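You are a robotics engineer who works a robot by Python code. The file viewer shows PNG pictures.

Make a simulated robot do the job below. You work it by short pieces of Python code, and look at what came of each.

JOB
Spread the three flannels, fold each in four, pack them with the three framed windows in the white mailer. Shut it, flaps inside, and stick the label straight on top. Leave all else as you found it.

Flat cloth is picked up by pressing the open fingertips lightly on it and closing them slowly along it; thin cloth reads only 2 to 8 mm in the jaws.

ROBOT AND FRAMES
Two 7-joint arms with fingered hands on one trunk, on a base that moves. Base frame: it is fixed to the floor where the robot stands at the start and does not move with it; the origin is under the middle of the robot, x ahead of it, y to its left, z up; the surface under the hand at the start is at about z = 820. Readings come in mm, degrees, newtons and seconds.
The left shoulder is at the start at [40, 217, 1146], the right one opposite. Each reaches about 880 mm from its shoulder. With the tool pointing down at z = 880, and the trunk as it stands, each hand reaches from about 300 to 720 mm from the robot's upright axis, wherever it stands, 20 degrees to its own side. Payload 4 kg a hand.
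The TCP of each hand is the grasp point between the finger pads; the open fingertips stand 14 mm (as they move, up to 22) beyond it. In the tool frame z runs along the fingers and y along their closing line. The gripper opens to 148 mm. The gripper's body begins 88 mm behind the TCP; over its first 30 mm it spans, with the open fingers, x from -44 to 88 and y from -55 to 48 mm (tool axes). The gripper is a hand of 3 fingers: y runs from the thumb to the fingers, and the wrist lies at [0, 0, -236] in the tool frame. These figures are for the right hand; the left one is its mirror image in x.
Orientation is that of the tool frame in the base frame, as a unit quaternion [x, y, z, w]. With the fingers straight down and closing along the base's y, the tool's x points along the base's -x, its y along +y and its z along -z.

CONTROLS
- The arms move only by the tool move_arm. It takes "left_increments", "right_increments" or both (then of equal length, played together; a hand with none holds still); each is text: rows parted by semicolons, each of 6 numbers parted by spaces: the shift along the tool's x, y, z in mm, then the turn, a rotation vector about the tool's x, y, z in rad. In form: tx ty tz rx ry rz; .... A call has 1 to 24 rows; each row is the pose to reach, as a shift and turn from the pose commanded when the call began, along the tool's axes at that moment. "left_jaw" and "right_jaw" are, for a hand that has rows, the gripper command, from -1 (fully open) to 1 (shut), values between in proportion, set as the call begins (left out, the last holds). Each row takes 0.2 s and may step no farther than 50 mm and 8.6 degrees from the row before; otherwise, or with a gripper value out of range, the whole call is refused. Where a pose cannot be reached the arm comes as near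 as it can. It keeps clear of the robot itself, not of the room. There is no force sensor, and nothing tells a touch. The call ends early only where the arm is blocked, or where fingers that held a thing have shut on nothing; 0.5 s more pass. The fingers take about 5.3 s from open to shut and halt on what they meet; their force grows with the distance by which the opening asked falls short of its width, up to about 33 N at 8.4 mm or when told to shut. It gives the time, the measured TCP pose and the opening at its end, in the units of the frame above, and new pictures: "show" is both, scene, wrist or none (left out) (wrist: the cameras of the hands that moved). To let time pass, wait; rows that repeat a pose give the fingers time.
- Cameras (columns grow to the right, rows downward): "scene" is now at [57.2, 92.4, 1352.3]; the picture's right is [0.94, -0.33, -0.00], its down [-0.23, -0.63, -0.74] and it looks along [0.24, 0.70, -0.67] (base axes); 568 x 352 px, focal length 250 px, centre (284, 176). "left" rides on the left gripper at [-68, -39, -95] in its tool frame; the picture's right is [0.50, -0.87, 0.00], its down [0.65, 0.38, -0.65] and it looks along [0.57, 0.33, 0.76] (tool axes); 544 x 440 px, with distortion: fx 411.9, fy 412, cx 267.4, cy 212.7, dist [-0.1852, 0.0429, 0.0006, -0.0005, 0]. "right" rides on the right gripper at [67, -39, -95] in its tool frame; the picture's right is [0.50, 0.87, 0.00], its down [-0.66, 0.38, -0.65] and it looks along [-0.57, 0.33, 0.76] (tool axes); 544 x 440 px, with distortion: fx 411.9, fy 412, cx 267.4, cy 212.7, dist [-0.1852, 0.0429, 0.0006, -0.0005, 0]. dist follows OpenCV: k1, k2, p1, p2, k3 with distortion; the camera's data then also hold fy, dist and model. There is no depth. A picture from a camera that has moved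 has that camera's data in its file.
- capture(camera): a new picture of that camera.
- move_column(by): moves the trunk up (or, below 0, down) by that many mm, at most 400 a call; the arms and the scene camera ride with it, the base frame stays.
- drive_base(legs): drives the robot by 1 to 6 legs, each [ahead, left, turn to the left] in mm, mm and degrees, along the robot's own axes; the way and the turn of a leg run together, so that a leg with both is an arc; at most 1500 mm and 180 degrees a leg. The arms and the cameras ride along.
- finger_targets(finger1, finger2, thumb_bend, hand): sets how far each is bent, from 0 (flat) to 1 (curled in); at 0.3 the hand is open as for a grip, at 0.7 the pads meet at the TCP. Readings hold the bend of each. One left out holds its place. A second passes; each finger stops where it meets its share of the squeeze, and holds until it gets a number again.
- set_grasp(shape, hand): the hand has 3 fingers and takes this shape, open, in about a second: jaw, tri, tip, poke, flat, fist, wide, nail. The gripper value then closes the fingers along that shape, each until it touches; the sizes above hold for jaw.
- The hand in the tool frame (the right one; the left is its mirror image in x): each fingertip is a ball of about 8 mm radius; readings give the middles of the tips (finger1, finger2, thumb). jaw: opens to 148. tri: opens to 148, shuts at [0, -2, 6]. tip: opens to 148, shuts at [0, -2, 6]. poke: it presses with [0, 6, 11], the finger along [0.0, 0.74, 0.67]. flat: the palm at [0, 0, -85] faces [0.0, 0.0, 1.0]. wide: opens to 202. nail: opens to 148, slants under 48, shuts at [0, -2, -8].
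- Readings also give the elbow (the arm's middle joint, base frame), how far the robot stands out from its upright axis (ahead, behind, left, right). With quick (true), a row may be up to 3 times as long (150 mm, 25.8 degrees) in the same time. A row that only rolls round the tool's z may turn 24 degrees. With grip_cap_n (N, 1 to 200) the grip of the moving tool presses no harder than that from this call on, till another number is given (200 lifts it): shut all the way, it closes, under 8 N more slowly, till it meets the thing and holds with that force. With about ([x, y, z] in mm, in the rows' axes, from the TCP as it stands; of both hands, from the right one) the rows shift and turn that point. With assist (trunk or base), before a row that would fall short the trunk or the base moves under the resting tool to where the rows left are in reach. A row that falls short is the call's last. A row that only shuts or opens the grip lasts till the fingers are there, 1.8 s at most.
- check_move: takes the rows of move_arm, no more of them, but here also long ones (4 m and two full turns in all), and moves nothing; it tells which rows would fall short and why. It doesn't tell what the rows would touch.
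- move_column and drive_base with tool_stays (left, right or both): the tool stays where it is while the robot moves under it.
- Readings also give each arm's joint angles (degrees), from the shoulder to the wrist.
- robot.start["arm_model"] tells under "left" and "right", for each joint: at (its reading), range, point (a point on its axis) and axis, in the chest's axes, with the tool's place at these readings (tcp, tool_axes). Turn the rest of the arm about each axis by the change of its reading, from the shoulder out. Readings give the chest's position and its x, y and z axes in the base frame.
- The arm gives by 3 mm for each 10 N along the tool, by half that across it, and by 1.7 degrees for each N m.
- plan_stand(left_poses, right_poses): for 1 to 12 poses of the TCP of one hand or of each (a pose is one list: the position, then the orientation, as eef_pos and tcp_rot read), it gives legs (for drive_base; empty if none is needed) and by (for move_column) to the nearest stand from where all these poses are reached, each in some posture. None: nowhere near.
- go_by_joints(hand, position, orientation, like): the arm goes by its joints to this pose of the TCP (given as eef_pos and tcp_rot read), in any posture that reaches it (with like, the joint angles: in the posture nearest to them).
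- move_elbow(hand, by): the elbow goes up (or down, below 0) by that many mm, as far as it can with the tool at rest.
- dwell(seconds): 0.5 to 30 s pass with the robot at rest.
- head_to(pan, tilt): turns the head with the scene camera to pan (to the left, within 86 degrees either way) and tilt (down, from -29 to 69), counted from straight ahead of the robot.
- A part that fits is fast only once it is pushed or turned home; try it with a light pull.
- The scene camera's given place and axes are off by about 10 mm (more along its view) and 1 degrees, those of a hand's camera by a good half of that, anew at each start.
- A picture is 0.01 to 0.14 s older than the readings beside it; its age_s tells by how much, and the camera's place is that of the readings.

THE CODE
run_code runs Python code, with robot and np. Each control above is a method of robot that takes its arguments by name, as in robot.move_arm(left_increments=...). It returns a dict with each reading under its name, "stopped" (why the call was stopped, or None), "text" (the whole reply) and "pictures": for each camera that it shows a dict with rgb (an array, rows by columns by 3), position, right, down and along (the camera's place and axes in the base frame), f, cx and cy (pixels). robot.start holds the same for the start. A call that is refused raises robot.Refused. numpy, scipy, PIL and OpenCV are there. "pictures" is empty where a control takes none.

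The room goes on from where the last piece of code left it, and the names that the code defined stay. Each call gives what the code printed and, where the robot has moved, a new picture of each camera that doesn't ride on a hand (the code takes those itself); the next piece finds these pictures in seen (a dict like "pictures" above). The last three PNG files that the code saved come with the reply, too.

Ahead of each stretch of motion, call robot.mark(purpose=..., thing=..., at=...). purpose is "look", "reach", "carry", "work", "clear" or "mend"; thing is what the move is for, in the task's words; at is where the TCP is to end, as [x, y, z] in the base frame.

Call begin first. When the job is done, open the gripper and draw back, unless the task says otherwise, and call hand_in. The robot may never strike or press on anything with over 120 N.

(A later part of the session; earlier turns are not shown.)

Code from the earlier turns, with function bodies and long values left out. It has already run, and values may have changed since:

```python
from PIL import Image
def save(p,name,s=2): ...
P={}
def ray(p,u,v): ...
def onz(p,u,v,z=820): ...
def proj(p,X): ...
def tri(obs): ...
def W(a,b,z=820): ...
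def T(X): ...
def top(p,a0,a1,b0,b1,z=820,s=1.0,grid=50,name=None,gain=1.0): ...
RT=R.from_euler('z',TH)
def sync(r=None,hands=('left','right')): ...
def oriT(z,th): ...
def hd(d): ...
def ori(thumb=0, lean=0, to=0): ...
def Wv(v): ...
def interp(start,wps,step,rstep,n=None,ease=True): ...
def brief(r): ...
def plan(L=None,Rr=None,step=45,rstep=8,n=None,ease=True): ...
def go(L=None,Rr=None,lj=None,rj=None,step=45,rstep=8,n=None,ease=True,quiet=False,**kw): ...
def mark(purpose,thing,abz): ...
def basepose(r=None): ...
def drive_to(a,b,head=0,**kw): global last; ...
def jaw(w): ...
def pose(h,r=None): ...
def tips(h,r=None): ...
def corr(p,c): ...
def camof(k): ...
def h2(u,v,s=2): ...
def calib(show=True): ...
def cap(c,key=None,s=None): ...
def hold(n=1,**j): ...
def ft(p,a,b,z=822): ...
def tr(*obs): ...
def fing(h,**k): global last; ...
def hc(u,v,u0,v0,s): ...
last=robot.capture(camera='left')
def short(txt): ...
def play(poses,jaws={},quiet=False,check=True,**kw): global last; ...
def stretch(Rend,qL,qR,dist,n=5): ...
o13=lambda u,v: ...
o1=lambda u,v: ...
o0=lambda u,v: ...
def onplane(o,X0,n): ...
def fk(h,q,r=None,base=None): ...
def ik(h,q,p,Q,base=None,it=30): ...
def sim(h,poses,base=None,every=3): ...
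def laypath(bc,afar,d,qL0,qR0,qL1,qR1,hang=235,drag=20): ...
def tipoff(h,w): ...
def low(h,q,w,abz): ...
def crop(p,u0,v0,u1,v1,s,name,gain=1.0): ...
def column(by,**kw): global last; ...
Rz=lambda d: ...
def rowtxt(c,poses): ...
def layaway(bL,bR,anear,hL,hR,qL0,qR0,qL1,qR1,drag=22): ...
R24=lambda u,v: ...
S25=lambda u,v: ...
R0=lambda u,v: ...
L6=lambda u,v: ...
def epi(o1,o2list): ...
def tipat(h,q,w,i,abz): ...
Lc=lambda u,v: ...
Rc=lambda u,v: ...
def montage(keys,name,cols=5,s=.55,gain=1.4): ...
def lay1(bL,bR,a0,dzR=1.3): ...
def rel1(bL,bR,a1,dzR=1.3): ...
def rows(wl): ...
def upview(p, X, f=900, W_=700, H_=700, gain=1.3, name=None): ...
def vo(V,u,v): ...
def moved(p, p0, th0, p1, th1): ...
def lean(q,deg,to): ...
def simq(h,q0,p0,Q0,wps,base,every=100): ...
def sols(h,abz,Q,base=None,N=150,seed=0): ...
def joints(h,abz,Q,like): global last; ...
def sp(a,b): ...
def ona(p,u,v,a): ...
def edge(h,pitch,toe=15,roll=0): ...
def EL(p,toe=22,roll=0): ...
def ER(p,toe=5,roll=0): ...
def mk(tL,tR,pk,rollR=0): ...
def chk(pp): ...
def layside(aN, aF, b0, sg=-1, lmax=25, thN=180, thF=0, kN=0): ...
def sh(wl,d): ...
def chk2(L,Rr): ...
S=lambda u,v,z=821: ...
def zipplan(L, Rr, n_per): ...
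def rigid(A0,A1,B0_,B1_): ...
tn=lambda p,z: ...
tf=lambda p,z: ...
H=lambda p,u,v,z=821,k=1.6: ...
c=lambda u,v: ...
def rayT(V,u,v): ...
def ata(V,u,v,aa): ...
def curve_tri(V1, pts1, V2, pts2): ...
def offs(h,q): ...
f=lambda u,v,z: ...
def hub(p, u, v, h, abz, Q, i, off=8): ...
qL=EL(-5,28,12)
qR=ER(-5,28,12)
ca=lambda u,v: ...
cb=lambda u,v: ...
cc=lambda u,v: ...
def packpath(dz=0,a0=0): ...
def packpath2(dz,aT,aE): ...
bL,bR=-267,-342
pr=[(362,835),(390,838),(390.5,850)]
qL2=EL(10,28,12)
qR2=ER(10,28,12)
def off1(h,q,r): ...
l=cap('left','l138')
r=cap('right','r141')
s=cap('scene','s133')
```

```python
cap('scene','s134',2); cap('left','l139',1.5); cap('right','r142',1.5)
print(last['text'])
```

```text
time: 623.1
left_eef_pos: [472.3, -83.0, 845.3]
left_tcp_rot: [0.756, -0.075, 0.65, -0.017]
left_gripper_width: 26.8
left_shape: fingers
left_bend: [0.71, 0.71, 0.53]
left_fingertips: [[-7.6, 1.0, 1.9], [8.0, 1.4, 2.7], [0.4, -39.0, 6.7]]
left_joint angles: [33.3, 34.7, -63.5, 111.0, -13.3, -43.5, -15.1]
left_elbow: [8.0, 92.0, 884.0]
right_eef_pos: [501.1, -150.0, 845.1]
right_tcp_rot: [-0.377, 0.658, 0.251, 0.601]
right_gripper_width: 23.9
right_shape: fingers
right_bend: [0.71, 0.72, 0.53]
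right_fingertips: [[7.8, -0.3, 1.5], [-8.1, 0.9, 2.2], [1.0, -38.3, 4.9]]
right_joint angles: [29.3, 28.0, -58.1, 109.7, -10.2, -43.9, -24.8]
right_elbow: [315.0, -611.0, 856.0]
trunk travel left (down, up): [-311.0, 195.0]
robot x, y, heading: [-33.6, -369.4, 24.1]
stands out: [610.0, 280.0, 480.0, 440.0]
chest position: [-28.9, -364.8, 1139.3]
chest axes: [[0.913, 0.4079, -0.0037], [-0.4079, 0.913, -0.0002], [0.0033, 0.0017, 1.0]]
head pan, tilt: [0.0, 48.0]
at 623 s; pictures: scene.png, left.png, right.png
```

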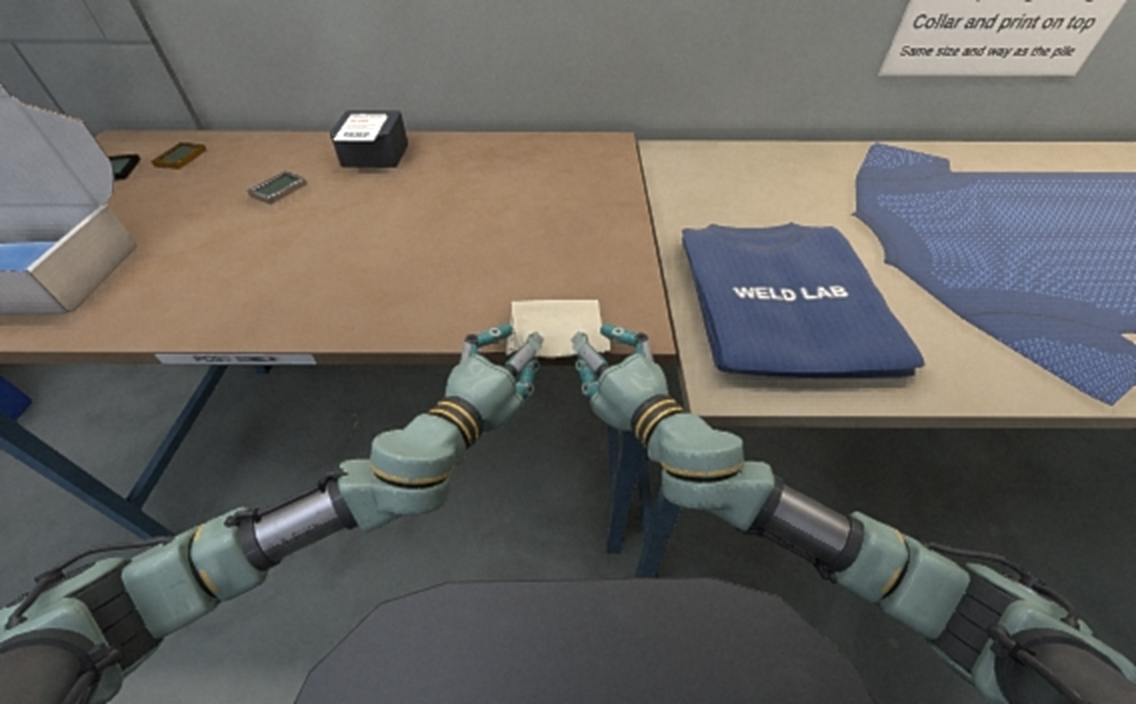

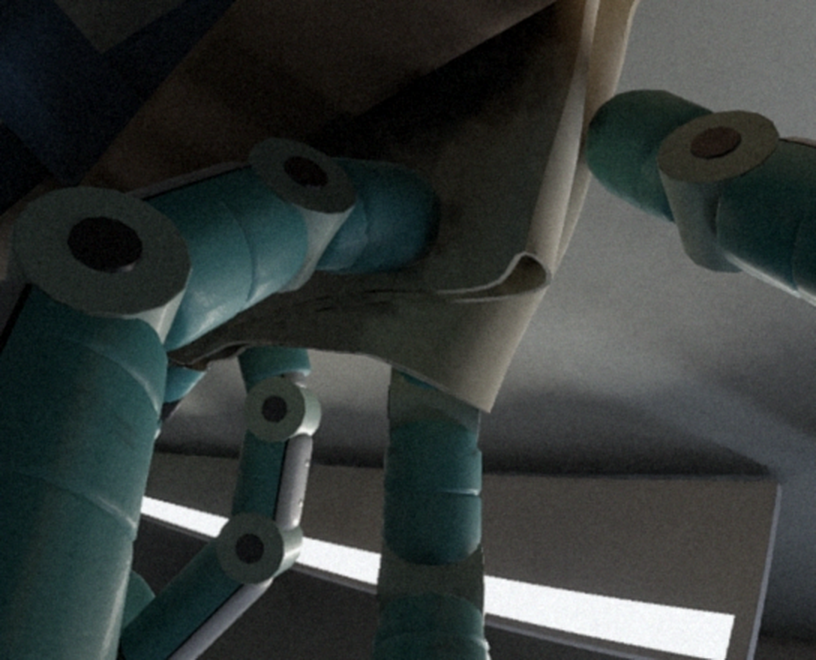

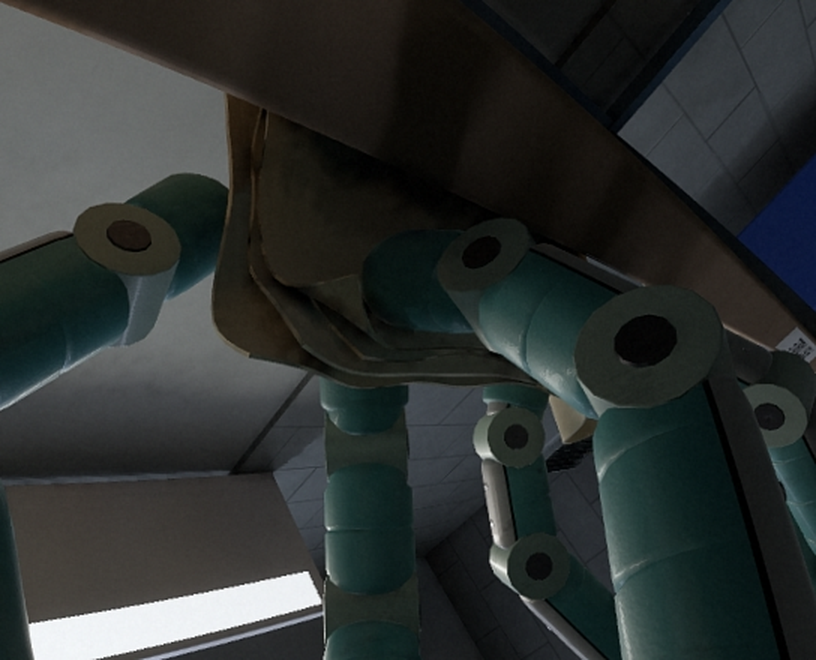

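```python
mark('carry','cream flannel',(410,-304,1030))
L=[([401,bL,885],EL(14,25,7),20),([408,bL,940],EL(24,21,2),28),([410,bL,1030],EL(36,18),35)]
Rr=[([399,bR+1,885],ER(14,25,7),20),([406,bR+1,940],ER(24,21,2),28),([408,bR+1,1030],ER(36,18),35)]
go(L,Rr)
cap('left','l140',1.5); cap('right','r143',1.5)
p=cap('scene','s135'); crop(p,184,70,384,230,5,'c.png')
```

```text
t=625.5 stop=None
 l abz=[ 409.8 -268.6 1030.3] err=[-0.2 -1.6  0.3] z=[ 0.77 -0.31 -0.56] th=[ 0.25  0.95 -0.18] w=26.5 bend=[0.71, 0.71, 0.53] j=[  66   27  -54  121   70 -108    7] elb=[ 176.   38. 1022.]
 r abz=[ 407.3 -341.5 1030.6] err=[-0.7 -0.5  0.6] z=[ 0.77  0.31 -0.56] th=[ 0.25 -0.95 -0.19] w=24.4 bend=[0.71, 0.71, 0.53] j=[  57   14  -41  120   68 -122    3] elb=[ 174. -606.  966.]
at 626 s; pictures: scene, left.png, right.png, c.png
```

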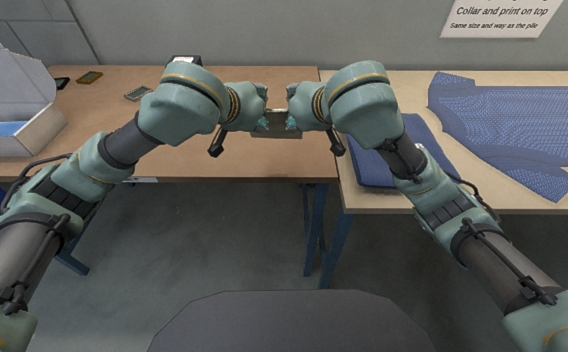

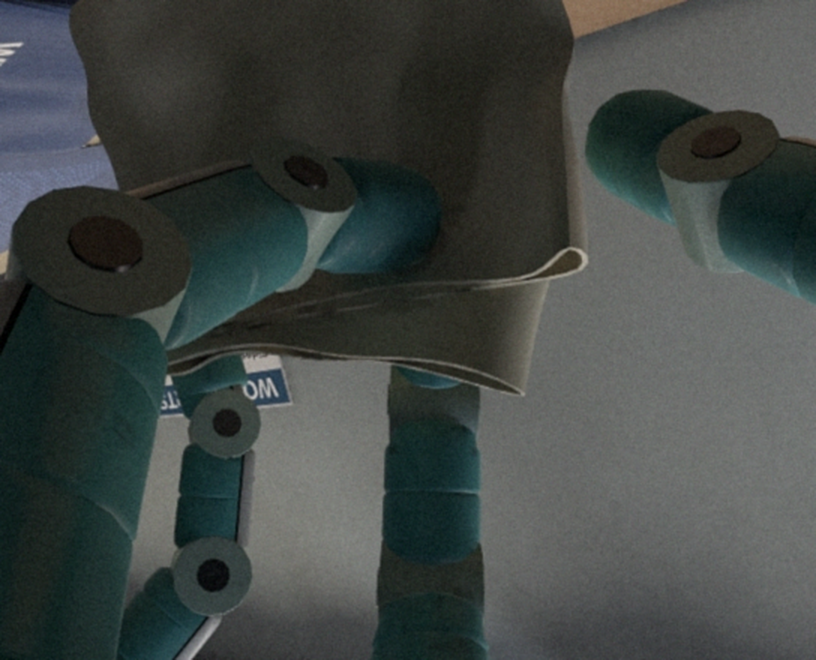

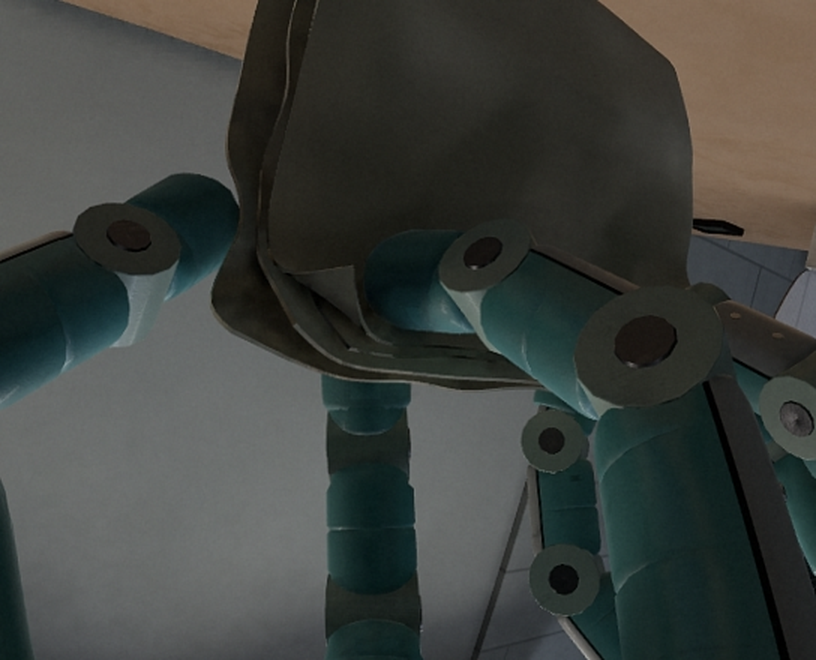

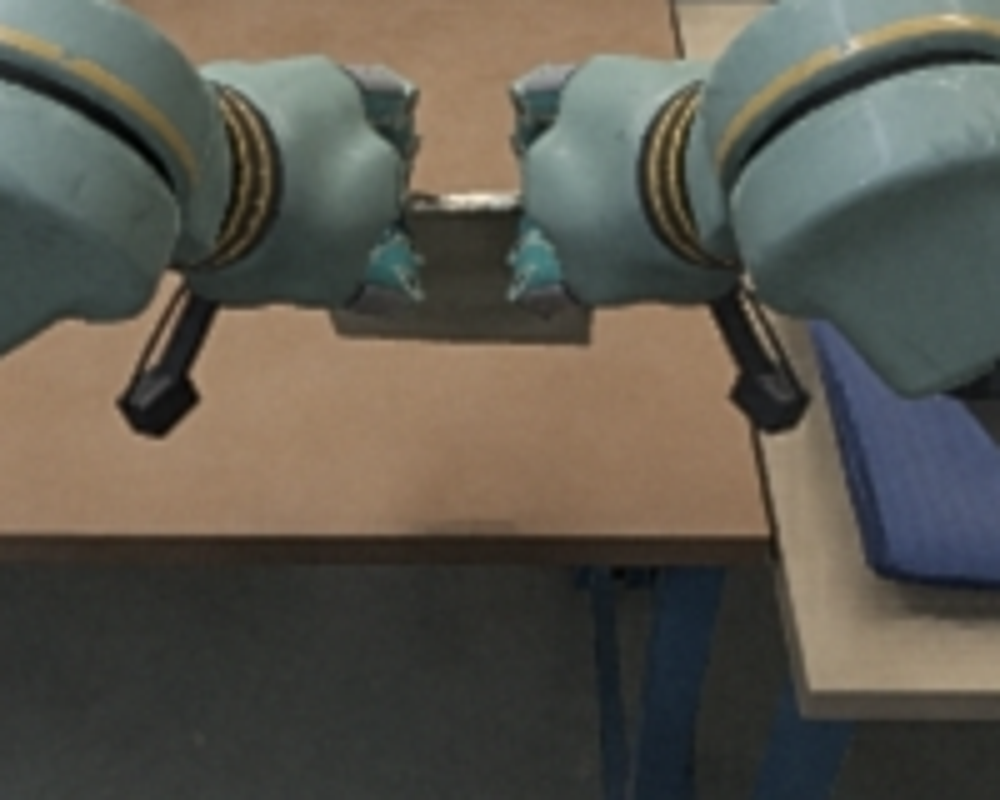

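```python
mark('carry','cream flannel',(577,545,1030))
drive_to(-15, basepose()[0][1]+545+304.5)
cap('left','l141',1.5); cap('right','r144',1.5)
p=cap('scene','s136',2)
```

```text
t=630.5 stop=None
 l abz=[ 568.1  614.9 1030.9] err=[0. 0. 0.] z=[ 0.77 -0.3  -0.56] th=[ 0.24  0.96 -0.18] w=26.5 bend=[0.71, 0.71, 0.53] j=[  66   27  -53  121   70 -108    7] elb=[ 330.  919. 1022.]
 r abz=[ 567.2  541.8 1030.3] err=[0. 0. 0.] z=[ 0.77  0.32 -0.56] th=[ 0.26 -0.95 -0.18] w=24.4 bend=[0.71, 0.71, 0.53] j=[  57   14  -42  120   68 -122    3] elb=[338. 274. 966.]
(array([-19.52242968, 551.7943138 ]), 0.9000000000000021) [620.0, 280.0, 440.0, 360.0]
at 631 s; pictures: scene, left.png, right.png, scene.png
```

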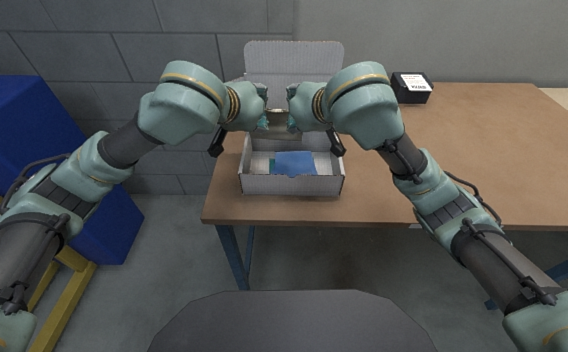

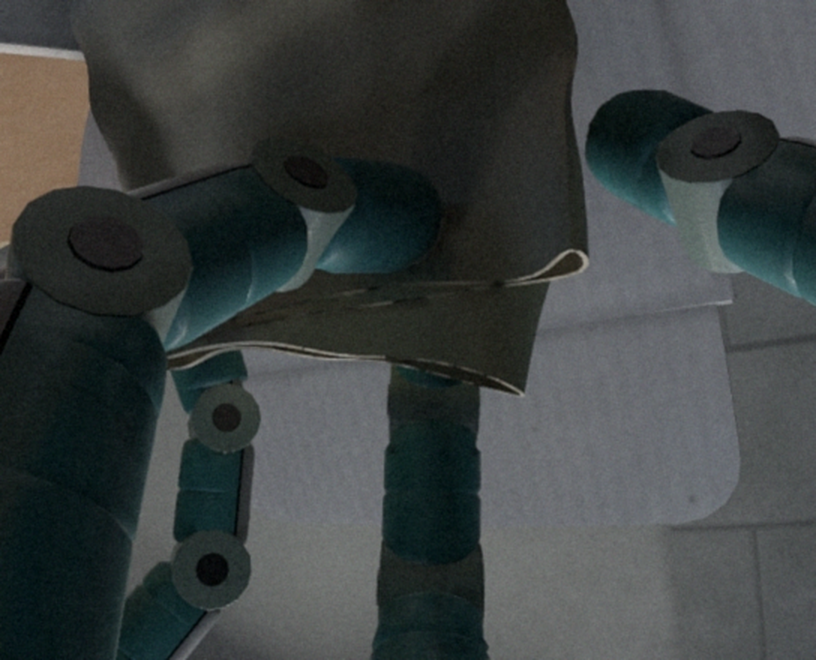

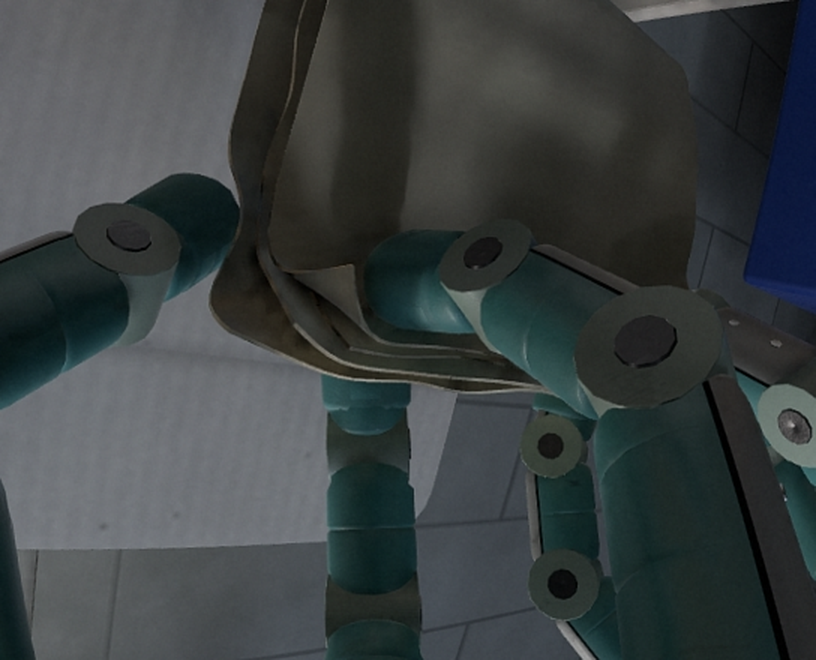

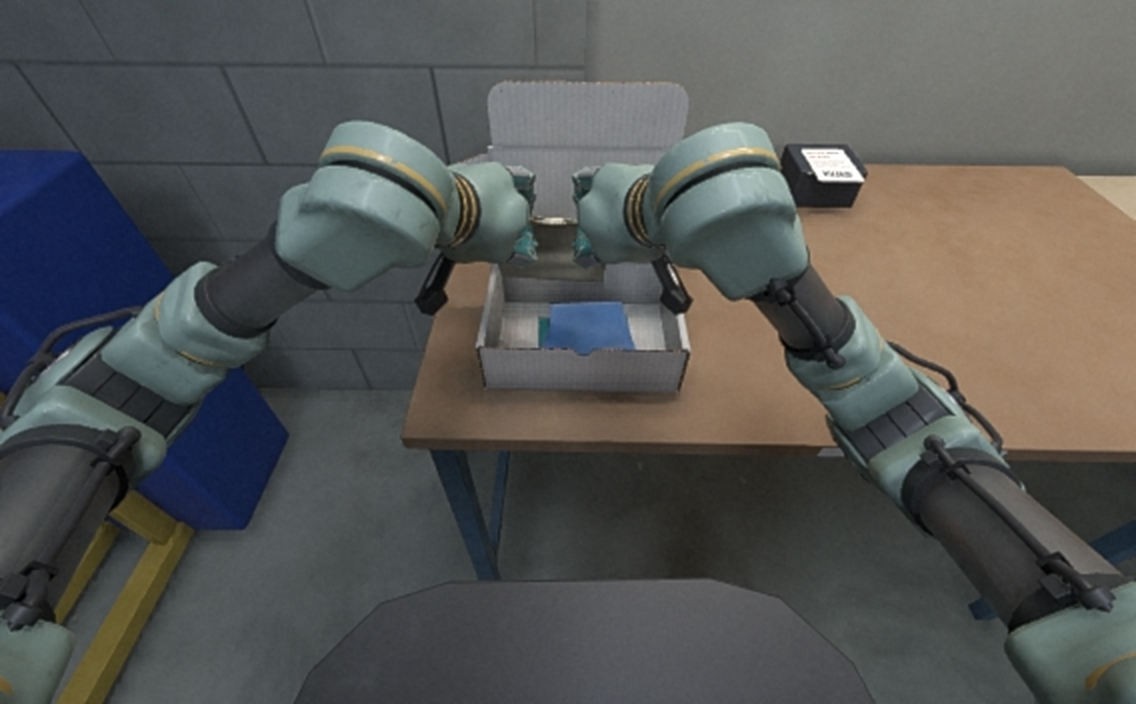

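```python
p=P['s136']
top(p,440,720,380,720,z=898,s=3,grid=20,name='t.png',gain=1.2)
bL,bR=582.5,508.5
L,Rr=packpath2(12,636,562)
print(chk2(L,Rr))
```

```text
['every row is in reach']
at 631 s; pictures: scene, t.png
```

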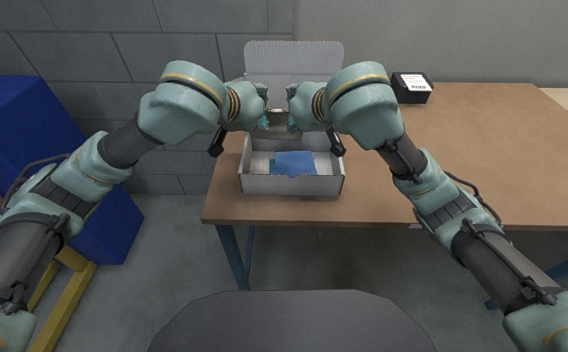

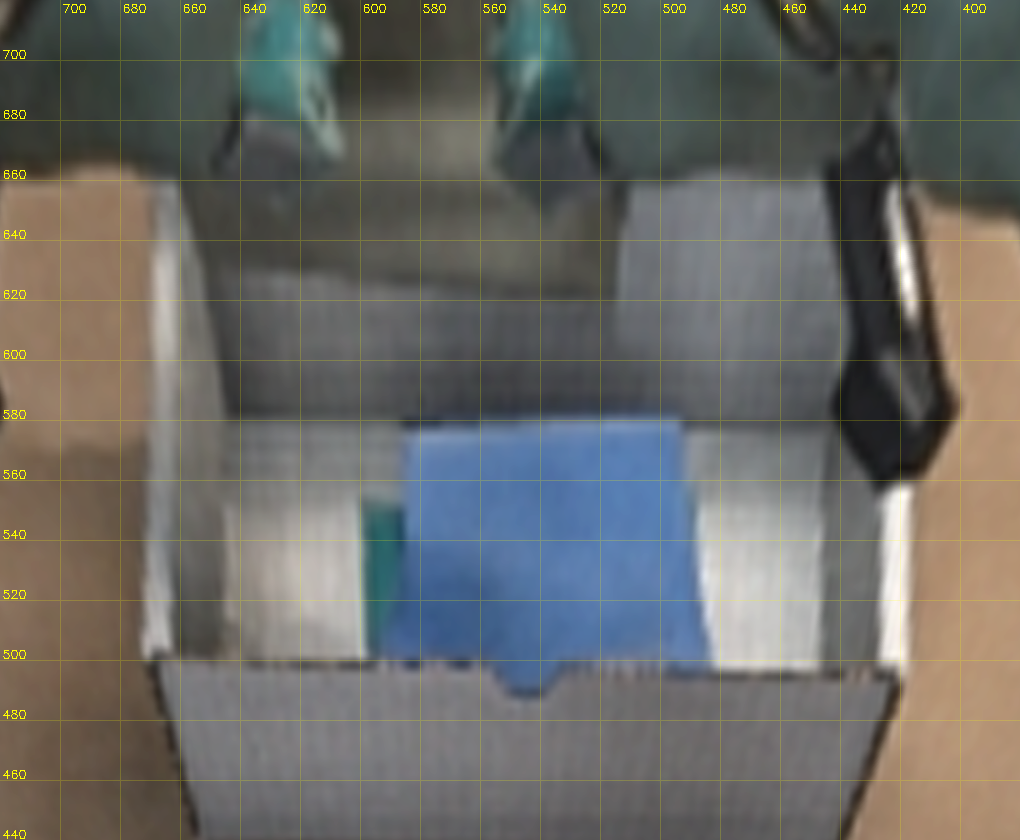

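```python
mark('carry','cream flannel',(562,545,871))
go(L,Rr)
cap('left','l142',1.5); cap('right','r145',1.5)
p=cap('scene','s137'); crop(p,210,90,370,220,6,'c.png',1.2)
```

```text
t=634.0 stop=None
 l abz=[563.2 582.1 871. ] err=[ 0.2 -0.4  0. ] z=[ 0.   -0.18 -0.98] th=[-0.    0.98 -0.18] w=26.5 bend=[0.71, 0.71, 0.53] j=[  73   11  -63   71  112 -119    3] elb=[ 367.  821. 1046.]
 r abz=[560.6 509.6 871.1] err=[-0.4  1.1  0.1] z=[-0.    0.18 -0.98] th=[ 0.   -0.98 -0.18] w=24.7 bend=[0.71, 0.71, 0.53] j=[  66   12  -49   75  112 -134   10] elb=[ 362.  290. 1010.]
at 634 s; pictures: scene, left.png, right.png, c.png
```

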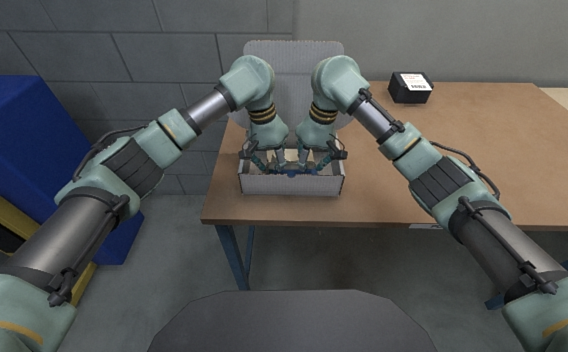

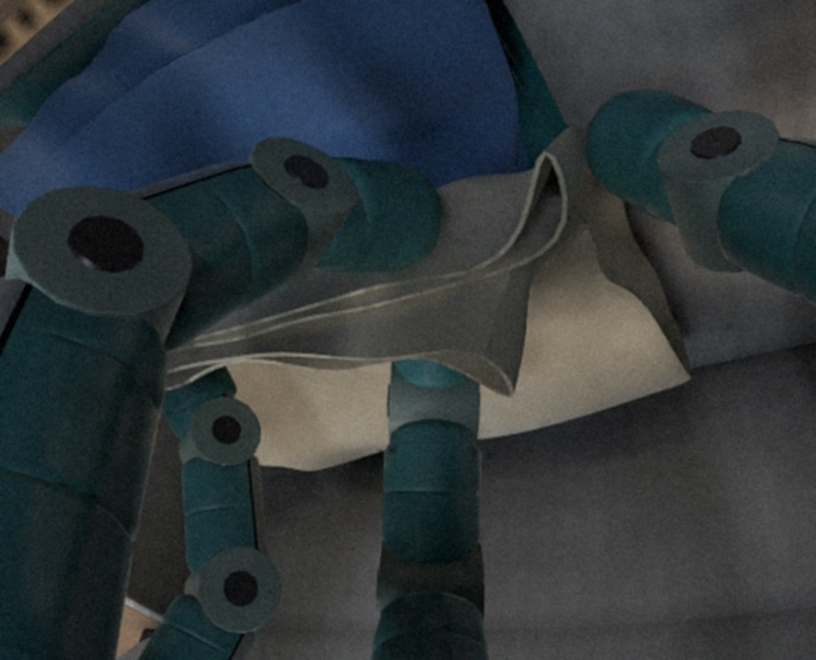

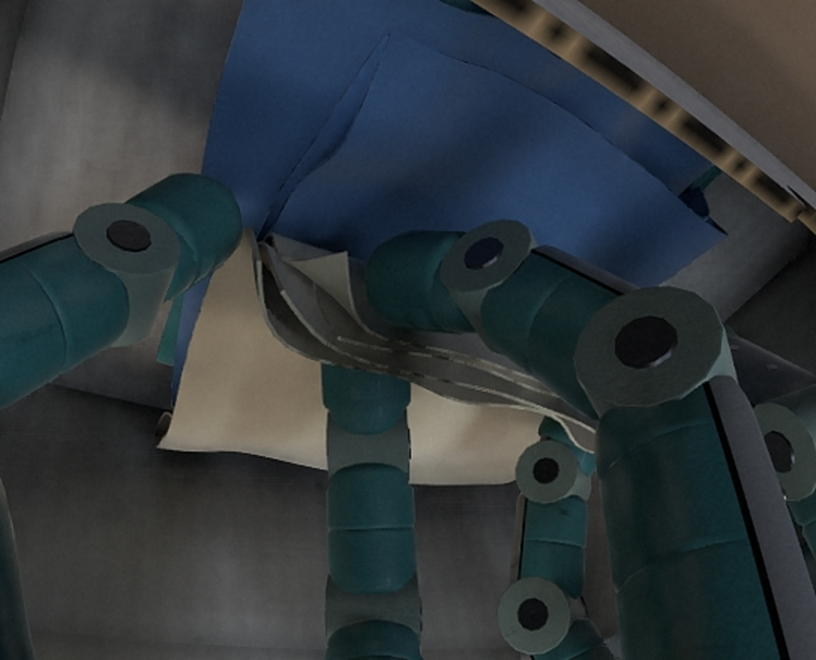

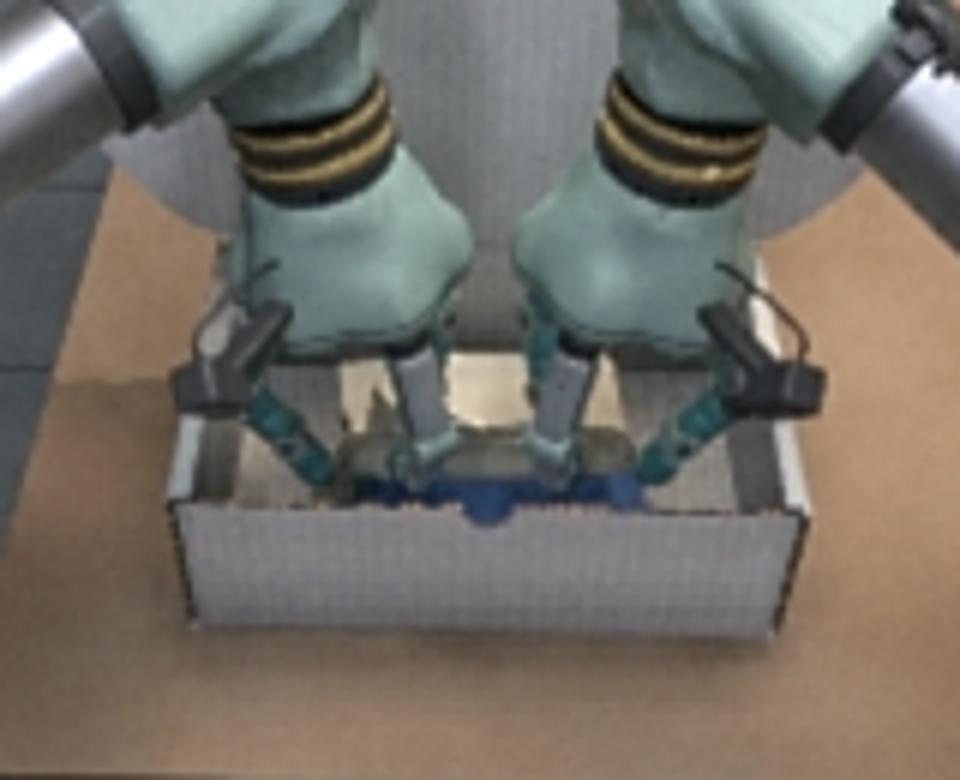

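```python
l,r=P['l142'],P['r145']
for z in (832,838,845):
    print(z,T(onz(l,690/1.5,378/1.5,z)).round(),T(onz(l,480/1.5,440/1.5,z)).round(),T(onz(r,157/1.5,448/1.5,z)).round(),T(onz(r,480/1.5,485/1.5,z)).round())
print(T(onz(l,800/1.5,348/1.5,823)).round(),T(onz(r,60/1.5,385/1.5,823)).round())
```

```text
832 [660. 615. 832.] [670. 542. 832.] [673. 491. 832.] [665. 622. 832.]
838 [653. 616. 838.] [662. 546. 838.] [664. 489. 838.] [657. 614. 838.]
845 [644. 617. 845.] [653. 551. 845.] [654. 487. 845.] [647. 605. 845.]
[670. 649. 823.] [662. 455. 823.]
at 634 s; pictures: none, as the robot has not moved
```

```python
go([([556,bL,868],EL(88,10.5),8)],[([554,bR,868],ER(88,10.5),8)])
mark('clear','cream flannel',(505,545,1000))
fing('left',finger1=.69,finger2=.64); fing('right',finger1=.69,finger2=.64)
cap('left','l143',1.5); cap('right','r146',1.5)
```

```text
t=634.8 stop=None
 l abz=[555.4 582.  868.4] err=[-0.6 -0.5  0.4] z=[ 0.03 -0.18 -0.98] th=[ 0.01  0.98 -0.18] w=26.3 bend=[0.71, 0.71, 0.53] j=[  72   13  -64   76  111 -118    5] elb=[ 364.  829. 1040.]
 r abz=[553.3 509.7 868.2] err=[-0.7  1.2  0.2] z=[ 0.03  0.18 -0.98] th=[ 0.01 -0.98 -0.18] w=24.7 bend=[0.71, 0.71, 0.53] j=[  64   13  -50   80  111 -134   11] elb=[ 357.  282. 1001.]
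t=635.6 stop=None
 l abz=[556.2 582.8 868.2] err=[0.2 0.3 0.2] z=[ 0.03 -0.18 -0.98] th=[ 0.01  0.98 -0.18] w=30.2 bend=[0.69, 0.64, 0.53] j=[  72   13  -64   76  111 -118    5] elb=[ 364.  830. 1040.]
 r abz=[554.3 508.2 867.9] err=[ 0.3 -0.3 -0.1] z=[ 0.03  0.18 -0.98] th=[ 0.01 -0.98 -0.18] w=23.9 bend=[0.71, 0.72, 0.53] j=[  64   13  -50   80  110 -134   11] elb=[ 357.  282. 1000.]
[[-8.3, 5.2, 6.7], [16.6, 9.0, 5.3], [0.3, -39.7, 6.1]]
t=636.5 stop=None
 l abz=[556.1 582.5 868.3] err=[0.1 0.  0.3] z=[ 0.03 -0.18 -0.98] th=[ 0.01  0.98 -0.18] w=30.2 bend=[0.69, 0.64, 0.53] j=[  72   13  -64   76  111 -118    5] elb=[ 364.  830. 1040.]
 r abz=[554.2 508.5 867.9] err=[ 0.2 -0.  -0.1] z=[ 0.03  0.18 -0.98] th=[ 0.01 -0.98 -0.18] w=28.6 bend=[0.69, 0.64, 0.53] j=[  64   13  -50   80  110 -134   11] elb=[ 357.  282. 1000.]
[[9.4, 5.0, 7.2], [-16.0, 8.9, 6.1], [0.4, -37.8, 6.3]]
at 637 s; pictures: scene, left.png, right.png
```

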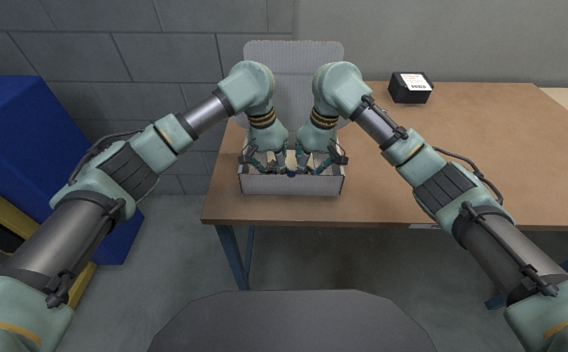

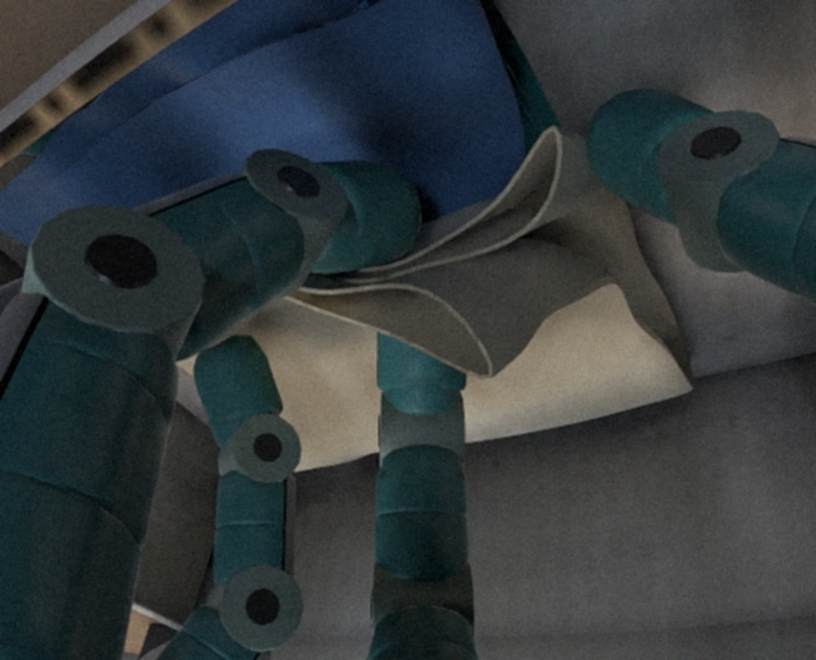

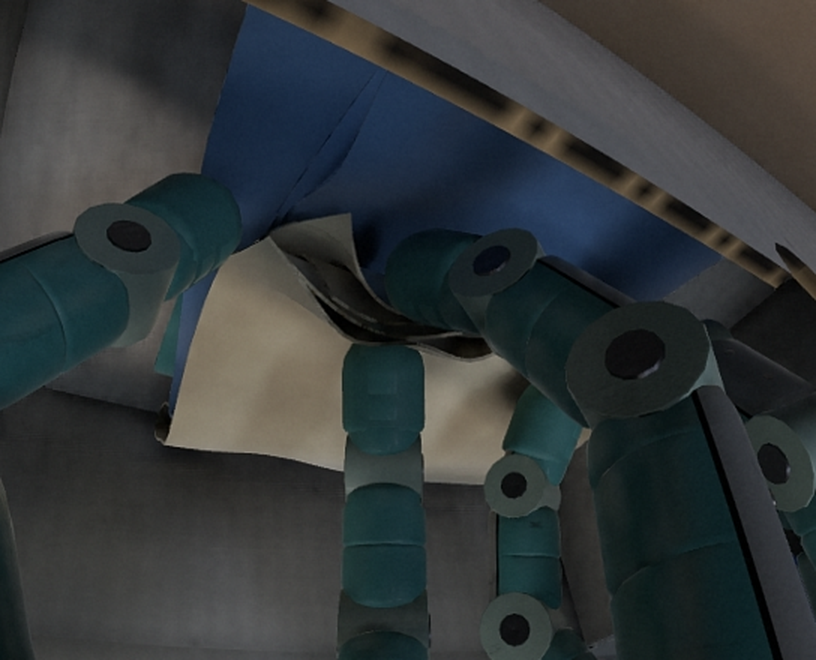

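```python
prof=[(553,880,88,10),(543,893,86,12),(528,917,82,18),(505,985,72,35)]
L=[([a+1,bL+(25 if z>950 else 0),z],EL(p,10.5),v) for a,z,p,v in prof]
Rr=[([a-1,bR-(25 if z>950 else 0),z],ER(p,10.5),v) for a,z,p,v in prof]
go(L,Rr)
cap('left','l144',1.5); cap('right','r147',1.5)
p=cap('scene','s138'); crop(p,210,90,370,220,6,'c.png',1.2)
```

```text
t=638.7 stop=None
 l abz=[506.2 607.7 985.2] err=[0.2 0.2 0.2] z=[ 0.3  -0.18 -0.94] th=[ 0.05  0.98 -0.17] w=30.2 bend=[0.69, 0.64, 0.53] j=[  82   24  -65  107  115 -122   27] elb=[ 357.  900. 1103.]
 r abz=[504.3 483.9 984.6] err=[ 0.3  0.4 -0.4] z=[ 0.3   0.18 -0.94] th=[ 0.06 -0.98 -0.18] w=28.6 bend=[0.69, 0.64, 0.53] j=[  74   25  -54  110  120 -136   33] elb=[ 358.  211. 1065.]
at 639 s; pictures: scene, left.png, right.png, c.png
```

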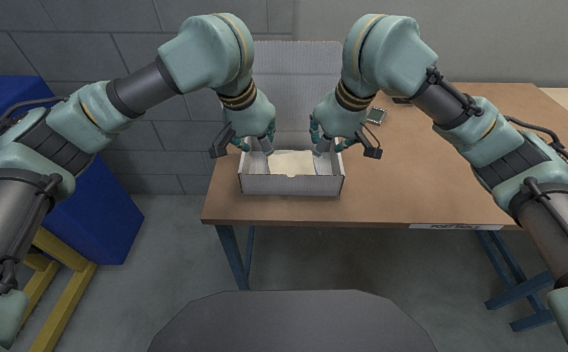

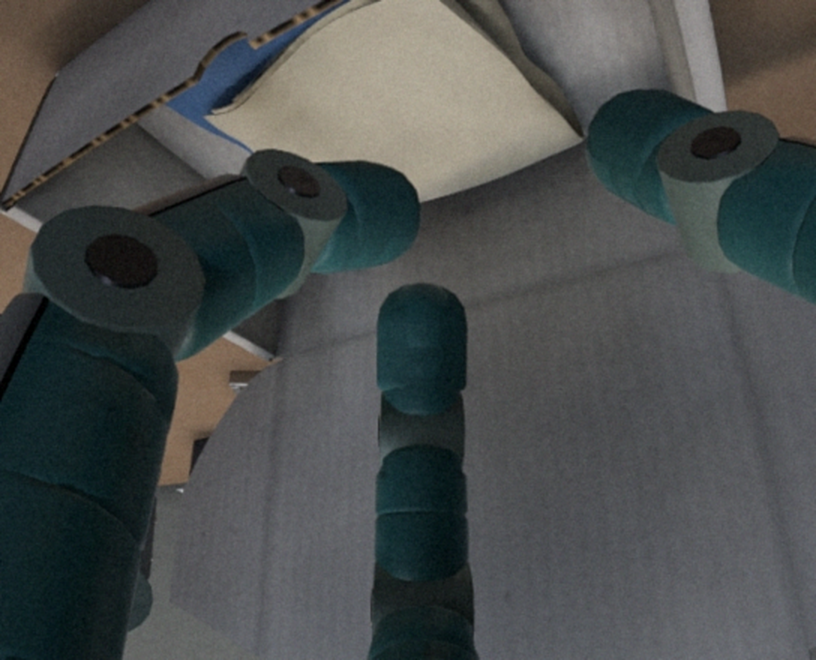

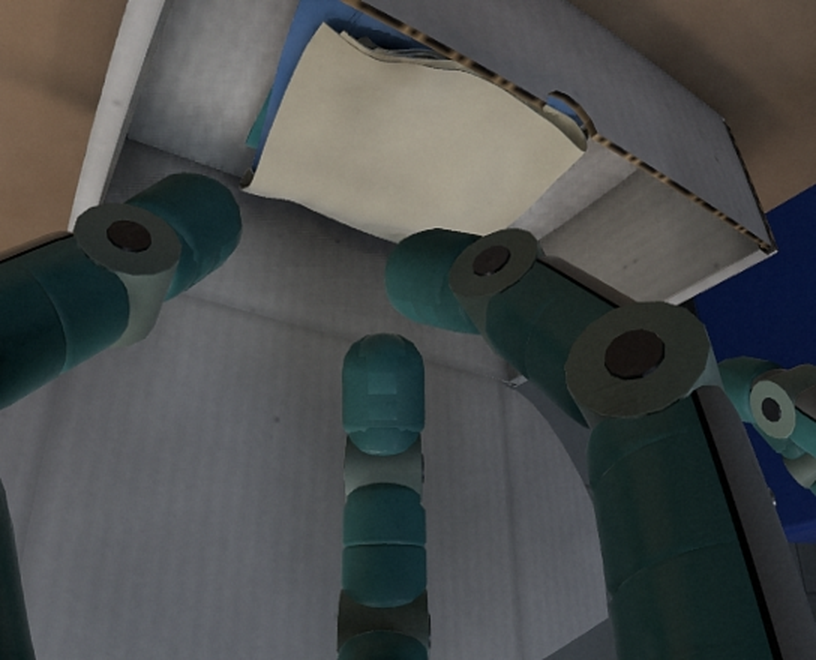

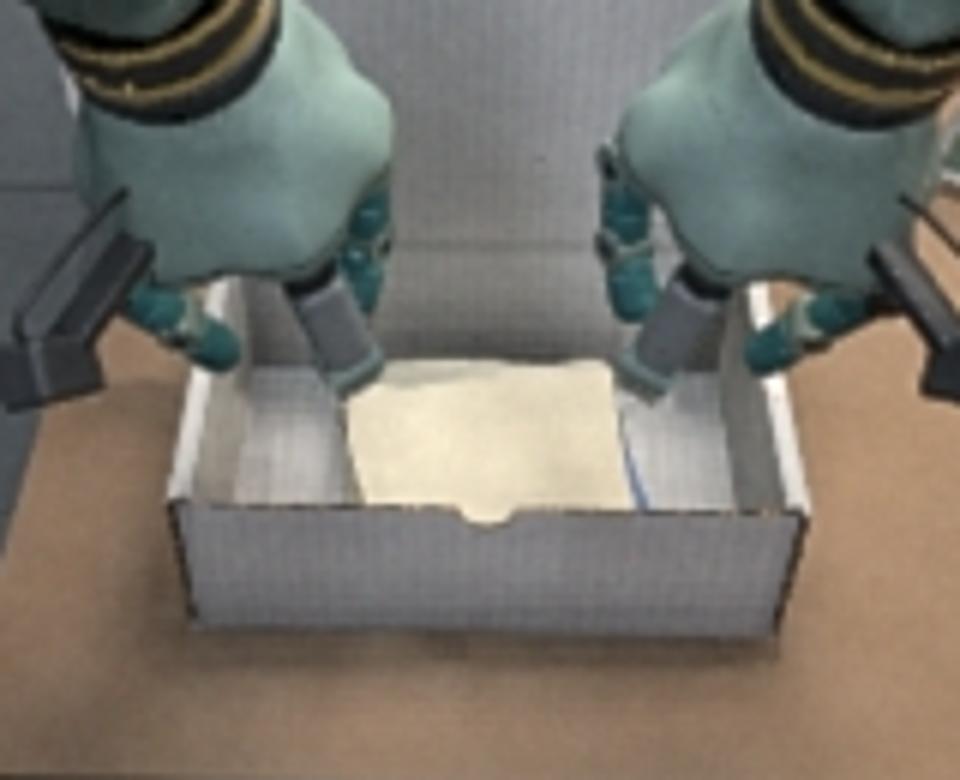

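```python
l,r=P['l144'],P['r147']
for nm,a_,b_ in [('cream FR',(205,117),(325,22)),('notch L',(247,35),(597,133)),('back rim right',(272,358),None)]:
    if b_: X,e=tri([(l,a_[0]/1.5,a_[1]/1.5),(r,b_[0]/1.5,b_[1]/1.5)]); print(nm,T(X).round(1),e)
for z in (836,842,848): print(z,T(onz(l,584/1.5,137/1.5,z)).round(),T(onz(r,587/1.5,150/1.5,z)).round(),T(onz(r,243/1.5,189/1.5,z)).round())
p=P['s136']
for uv in [(135,195),(205,195),(145,217),(123,264),(95,264),(40,75)]: print(uv,T(onz(p,*uv,0)).round())
# which stored scene pictures see the windows
for k,p in P.items():
    if k[0]=='s' and 'position' in p:
        o=T(p['position']); uv=proj(p,np.array([W(970,505,826),W(920,610,826)]))
        if (uv[:,0]>5).all() and (uv[:,0]<563).all() and (uv[:,1]>5).all() and (uv[:,1]<347).all():
            cr=o[1]+(665-o[0])/(920-o[0])*(610-o[1])
            if cr<400: print(k,o.round(),round(cr),end=' | ')
```

```text
cream FR [542.4 481.4 843.2] [array([-0.6, -1.1]), array([-0.7,  1.3])]
notch L [496.7 560.1 898.2] [array([0.7, 1.4]), array([ 0.8, -1.1])]
836 [650. 618. 836.] [545. 619. 836.] [655. 488. 836.]
842 [644. 619. 842.] [541. 614. 842.] [648. 487. 842.]
848 [637. 620. 848.] [537. 608. 848.] [641. 485. 848.]
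(135, 195) [1126. 1565.    0.]
(205, 195) [1125. 1094.    0.]
(145, 217) [ 953. 1434.    0.]
(123, 264) [ 652. 1443.    0.]
(95, 264) [ 653. 1596.    0.]
(40, 75) [2826. 3310.    0.]
s3 [ 292.  -15. 1343.] 356 | s4 [ 292.  -16. 1343.] 356 | s5 [ 292.  -15. 1343.] 356 | s6 [ 292.  -14. 1343.] 356 | s7 [ 293.  -15. 1343.] 356 | s8 [ 293.  -15. 1343.] 356 | s9 [ 293.  -15. 1343.] 356 | s10 [ 292.  -15. 1343.] 356 | s11 [ 293.  -16. 1343.] 356 | s12 [ 293.  -16. 1343.] 356 | s13 [ 294.  -15. 1343.] 356 | s21 [ 322.   -1. 1343.] 349 | s22 [ 323.   -1. 1343.] 349 | s23 [ 321.   -2. 1344.] 349 | s24 [ 321.   -2. 1343.] 349 | s25 [ 321.   -2. 1444.] 349 | s26 [ 321.   -3. 1444.] 349 | s27 [ 322.   -4. 1443.] 348 | s28 [ 323.   -3. 1444.] 348 | s29 [ 323.   -3. 1446.] 348 | s30 [ 322.   -3. 1446.] 348 | s31 [ 322.   -3. 1446.] 348 | s32 [ 322.   -3. 1444.] 349 | s33 [ 236.   -6. 1444.] 381 | s34 [ 236.   -6. 1443.] 381 | s35 [ 235.   -5. 1443.] 381 | s37 [ 298. -256. 1339.] 255 | s38 [ 298. -255. 1340.] 255 | s39 [ 297. -255. 1340.] 256 | s40 [ 297. -255. 1340.] 256 | s41 [ 298. -255. 1340.] 255 | s42 [ 296. -256. 1339.] 256 | s43 [ 296. -256. 1341.] 256 | s44 [ 296. -256. 1341.] 256 | s45 [ 294. -256. 1340.] 257 | s46 [ 296. -256. 1340.] 256 | s47 [ 296. -255. 1339.] 256 | s48 [ 297. -254. 1340.] 256 | s49 [ 297. -257. 1339.] 255 | s50 [ 297. -257. 1339.] 255 | s51 [ 298. -256. 1340.] 255 | s52 [ 297. -255. 1339.] 256 | s53 [ 297. -255. 1339.] 256 | s54 [ 297. -255. 1339.] 256 | s55 [ 296. -256. 1339.] 256 | s56 [ 297. -255. 1339.] 256 | s57 [ 297. -255. 1339.] 256 | s58 [ 297. -254. 1339.] 256 | s59 [ 297. -255. 1339.] 256 | s60 [ 296. -257. 1340.] 255 | s61 [ 296. -257. 1340.] 256 | s62 [ 296. -257. 1340.] 256 | s63 [ 296. -257. 1340.] 256 | s64 [ 296. -257. 1340.] 256 | s65 [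 296. -256. 1340.] 256 | s66 [ 295. -254. 1339.] 257 | s67 [ 296. -253. 1339.] 257 | s68 [ 296. -253. 1340.] 257 | s69 [ 296. -254. 1339.] 257 | s70 [ 296. -256. 1340.] 256 | s71 [ 161. -329. 1340.] 295 | s72 [ 161. -327. 1341.] 295 | s73 [ 161. -330. 1341.] 294 | s74 [ -21. -301. 1339.] 363 | s75 [ -22. -301. 1340.] 363 | s76 [ -22. -301. 1339.] 363 | s77 [ -22. -301. 1339.] 363 | s78 [ -21. -301. 1338.] 363 | s79 [ -20. -301. 1340.] 363 | s80 [ -22. -301. 1339.] 363 | s81 [ -20. -301. 1339.] 363 | s82 [ -22. -301. 1339.] 363 | s83 [ -22. -301. 1339.] 363 | s84 [ 200.  -21. 1336.] 387 | s85 [ 200.  -21. 1337.] 387 | s86 [ 200.  -21. 1337.] 387 | s87 [ 199.  -20. 1336.] 387 | s88 [ 199.  -22. 1338.] 386 | s89 [ 199.  -22. 1336.] 386 | s90 [ 199.  -21. 1337.] 387 | s91 [ 199.  -21. 1337.] 387 | s92 [ 200.  -21. 1337.] 387 | s132 [ -63. -317. 1337.] 369 | s133 [ -62. -317. 1337.] 369 | s134 [ -62. -317. 1337.] 369 | s135 [ -60. -317. 1338.] 369 |
at 639 s; pictures: none, as the robot has not moved
```

```python
def med(keys):
    p=dict(P[keys[0]]); return p
ims=[]
for k in ('s4','s26','s40'):
    ims.append(top(P[k],760,1050,150,720,z=830,s=2,grid=50,gain=1.2))
Image.fromarray(np.vstack(ims)).save('t.png')
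p=P['s26']; uv=proj(p,np.array([W(970,505,826),W(920,610,826),W(845,245,826)])); print(uv)
u0,v0=int(uv[:,0].min())-30,int(uv[:,1].min())-25
crop(p,u0,v0,int(uv[:,0].max())+30,int(uv[:,1].max())+25,7,'c.png',1.3);
```

```text
[[137.14512459 158.71812788]
 [100.6519348  169.54505245]
 [204.13540454 184.36325082]]
at 639 s; pictures: t.png, c.png
```

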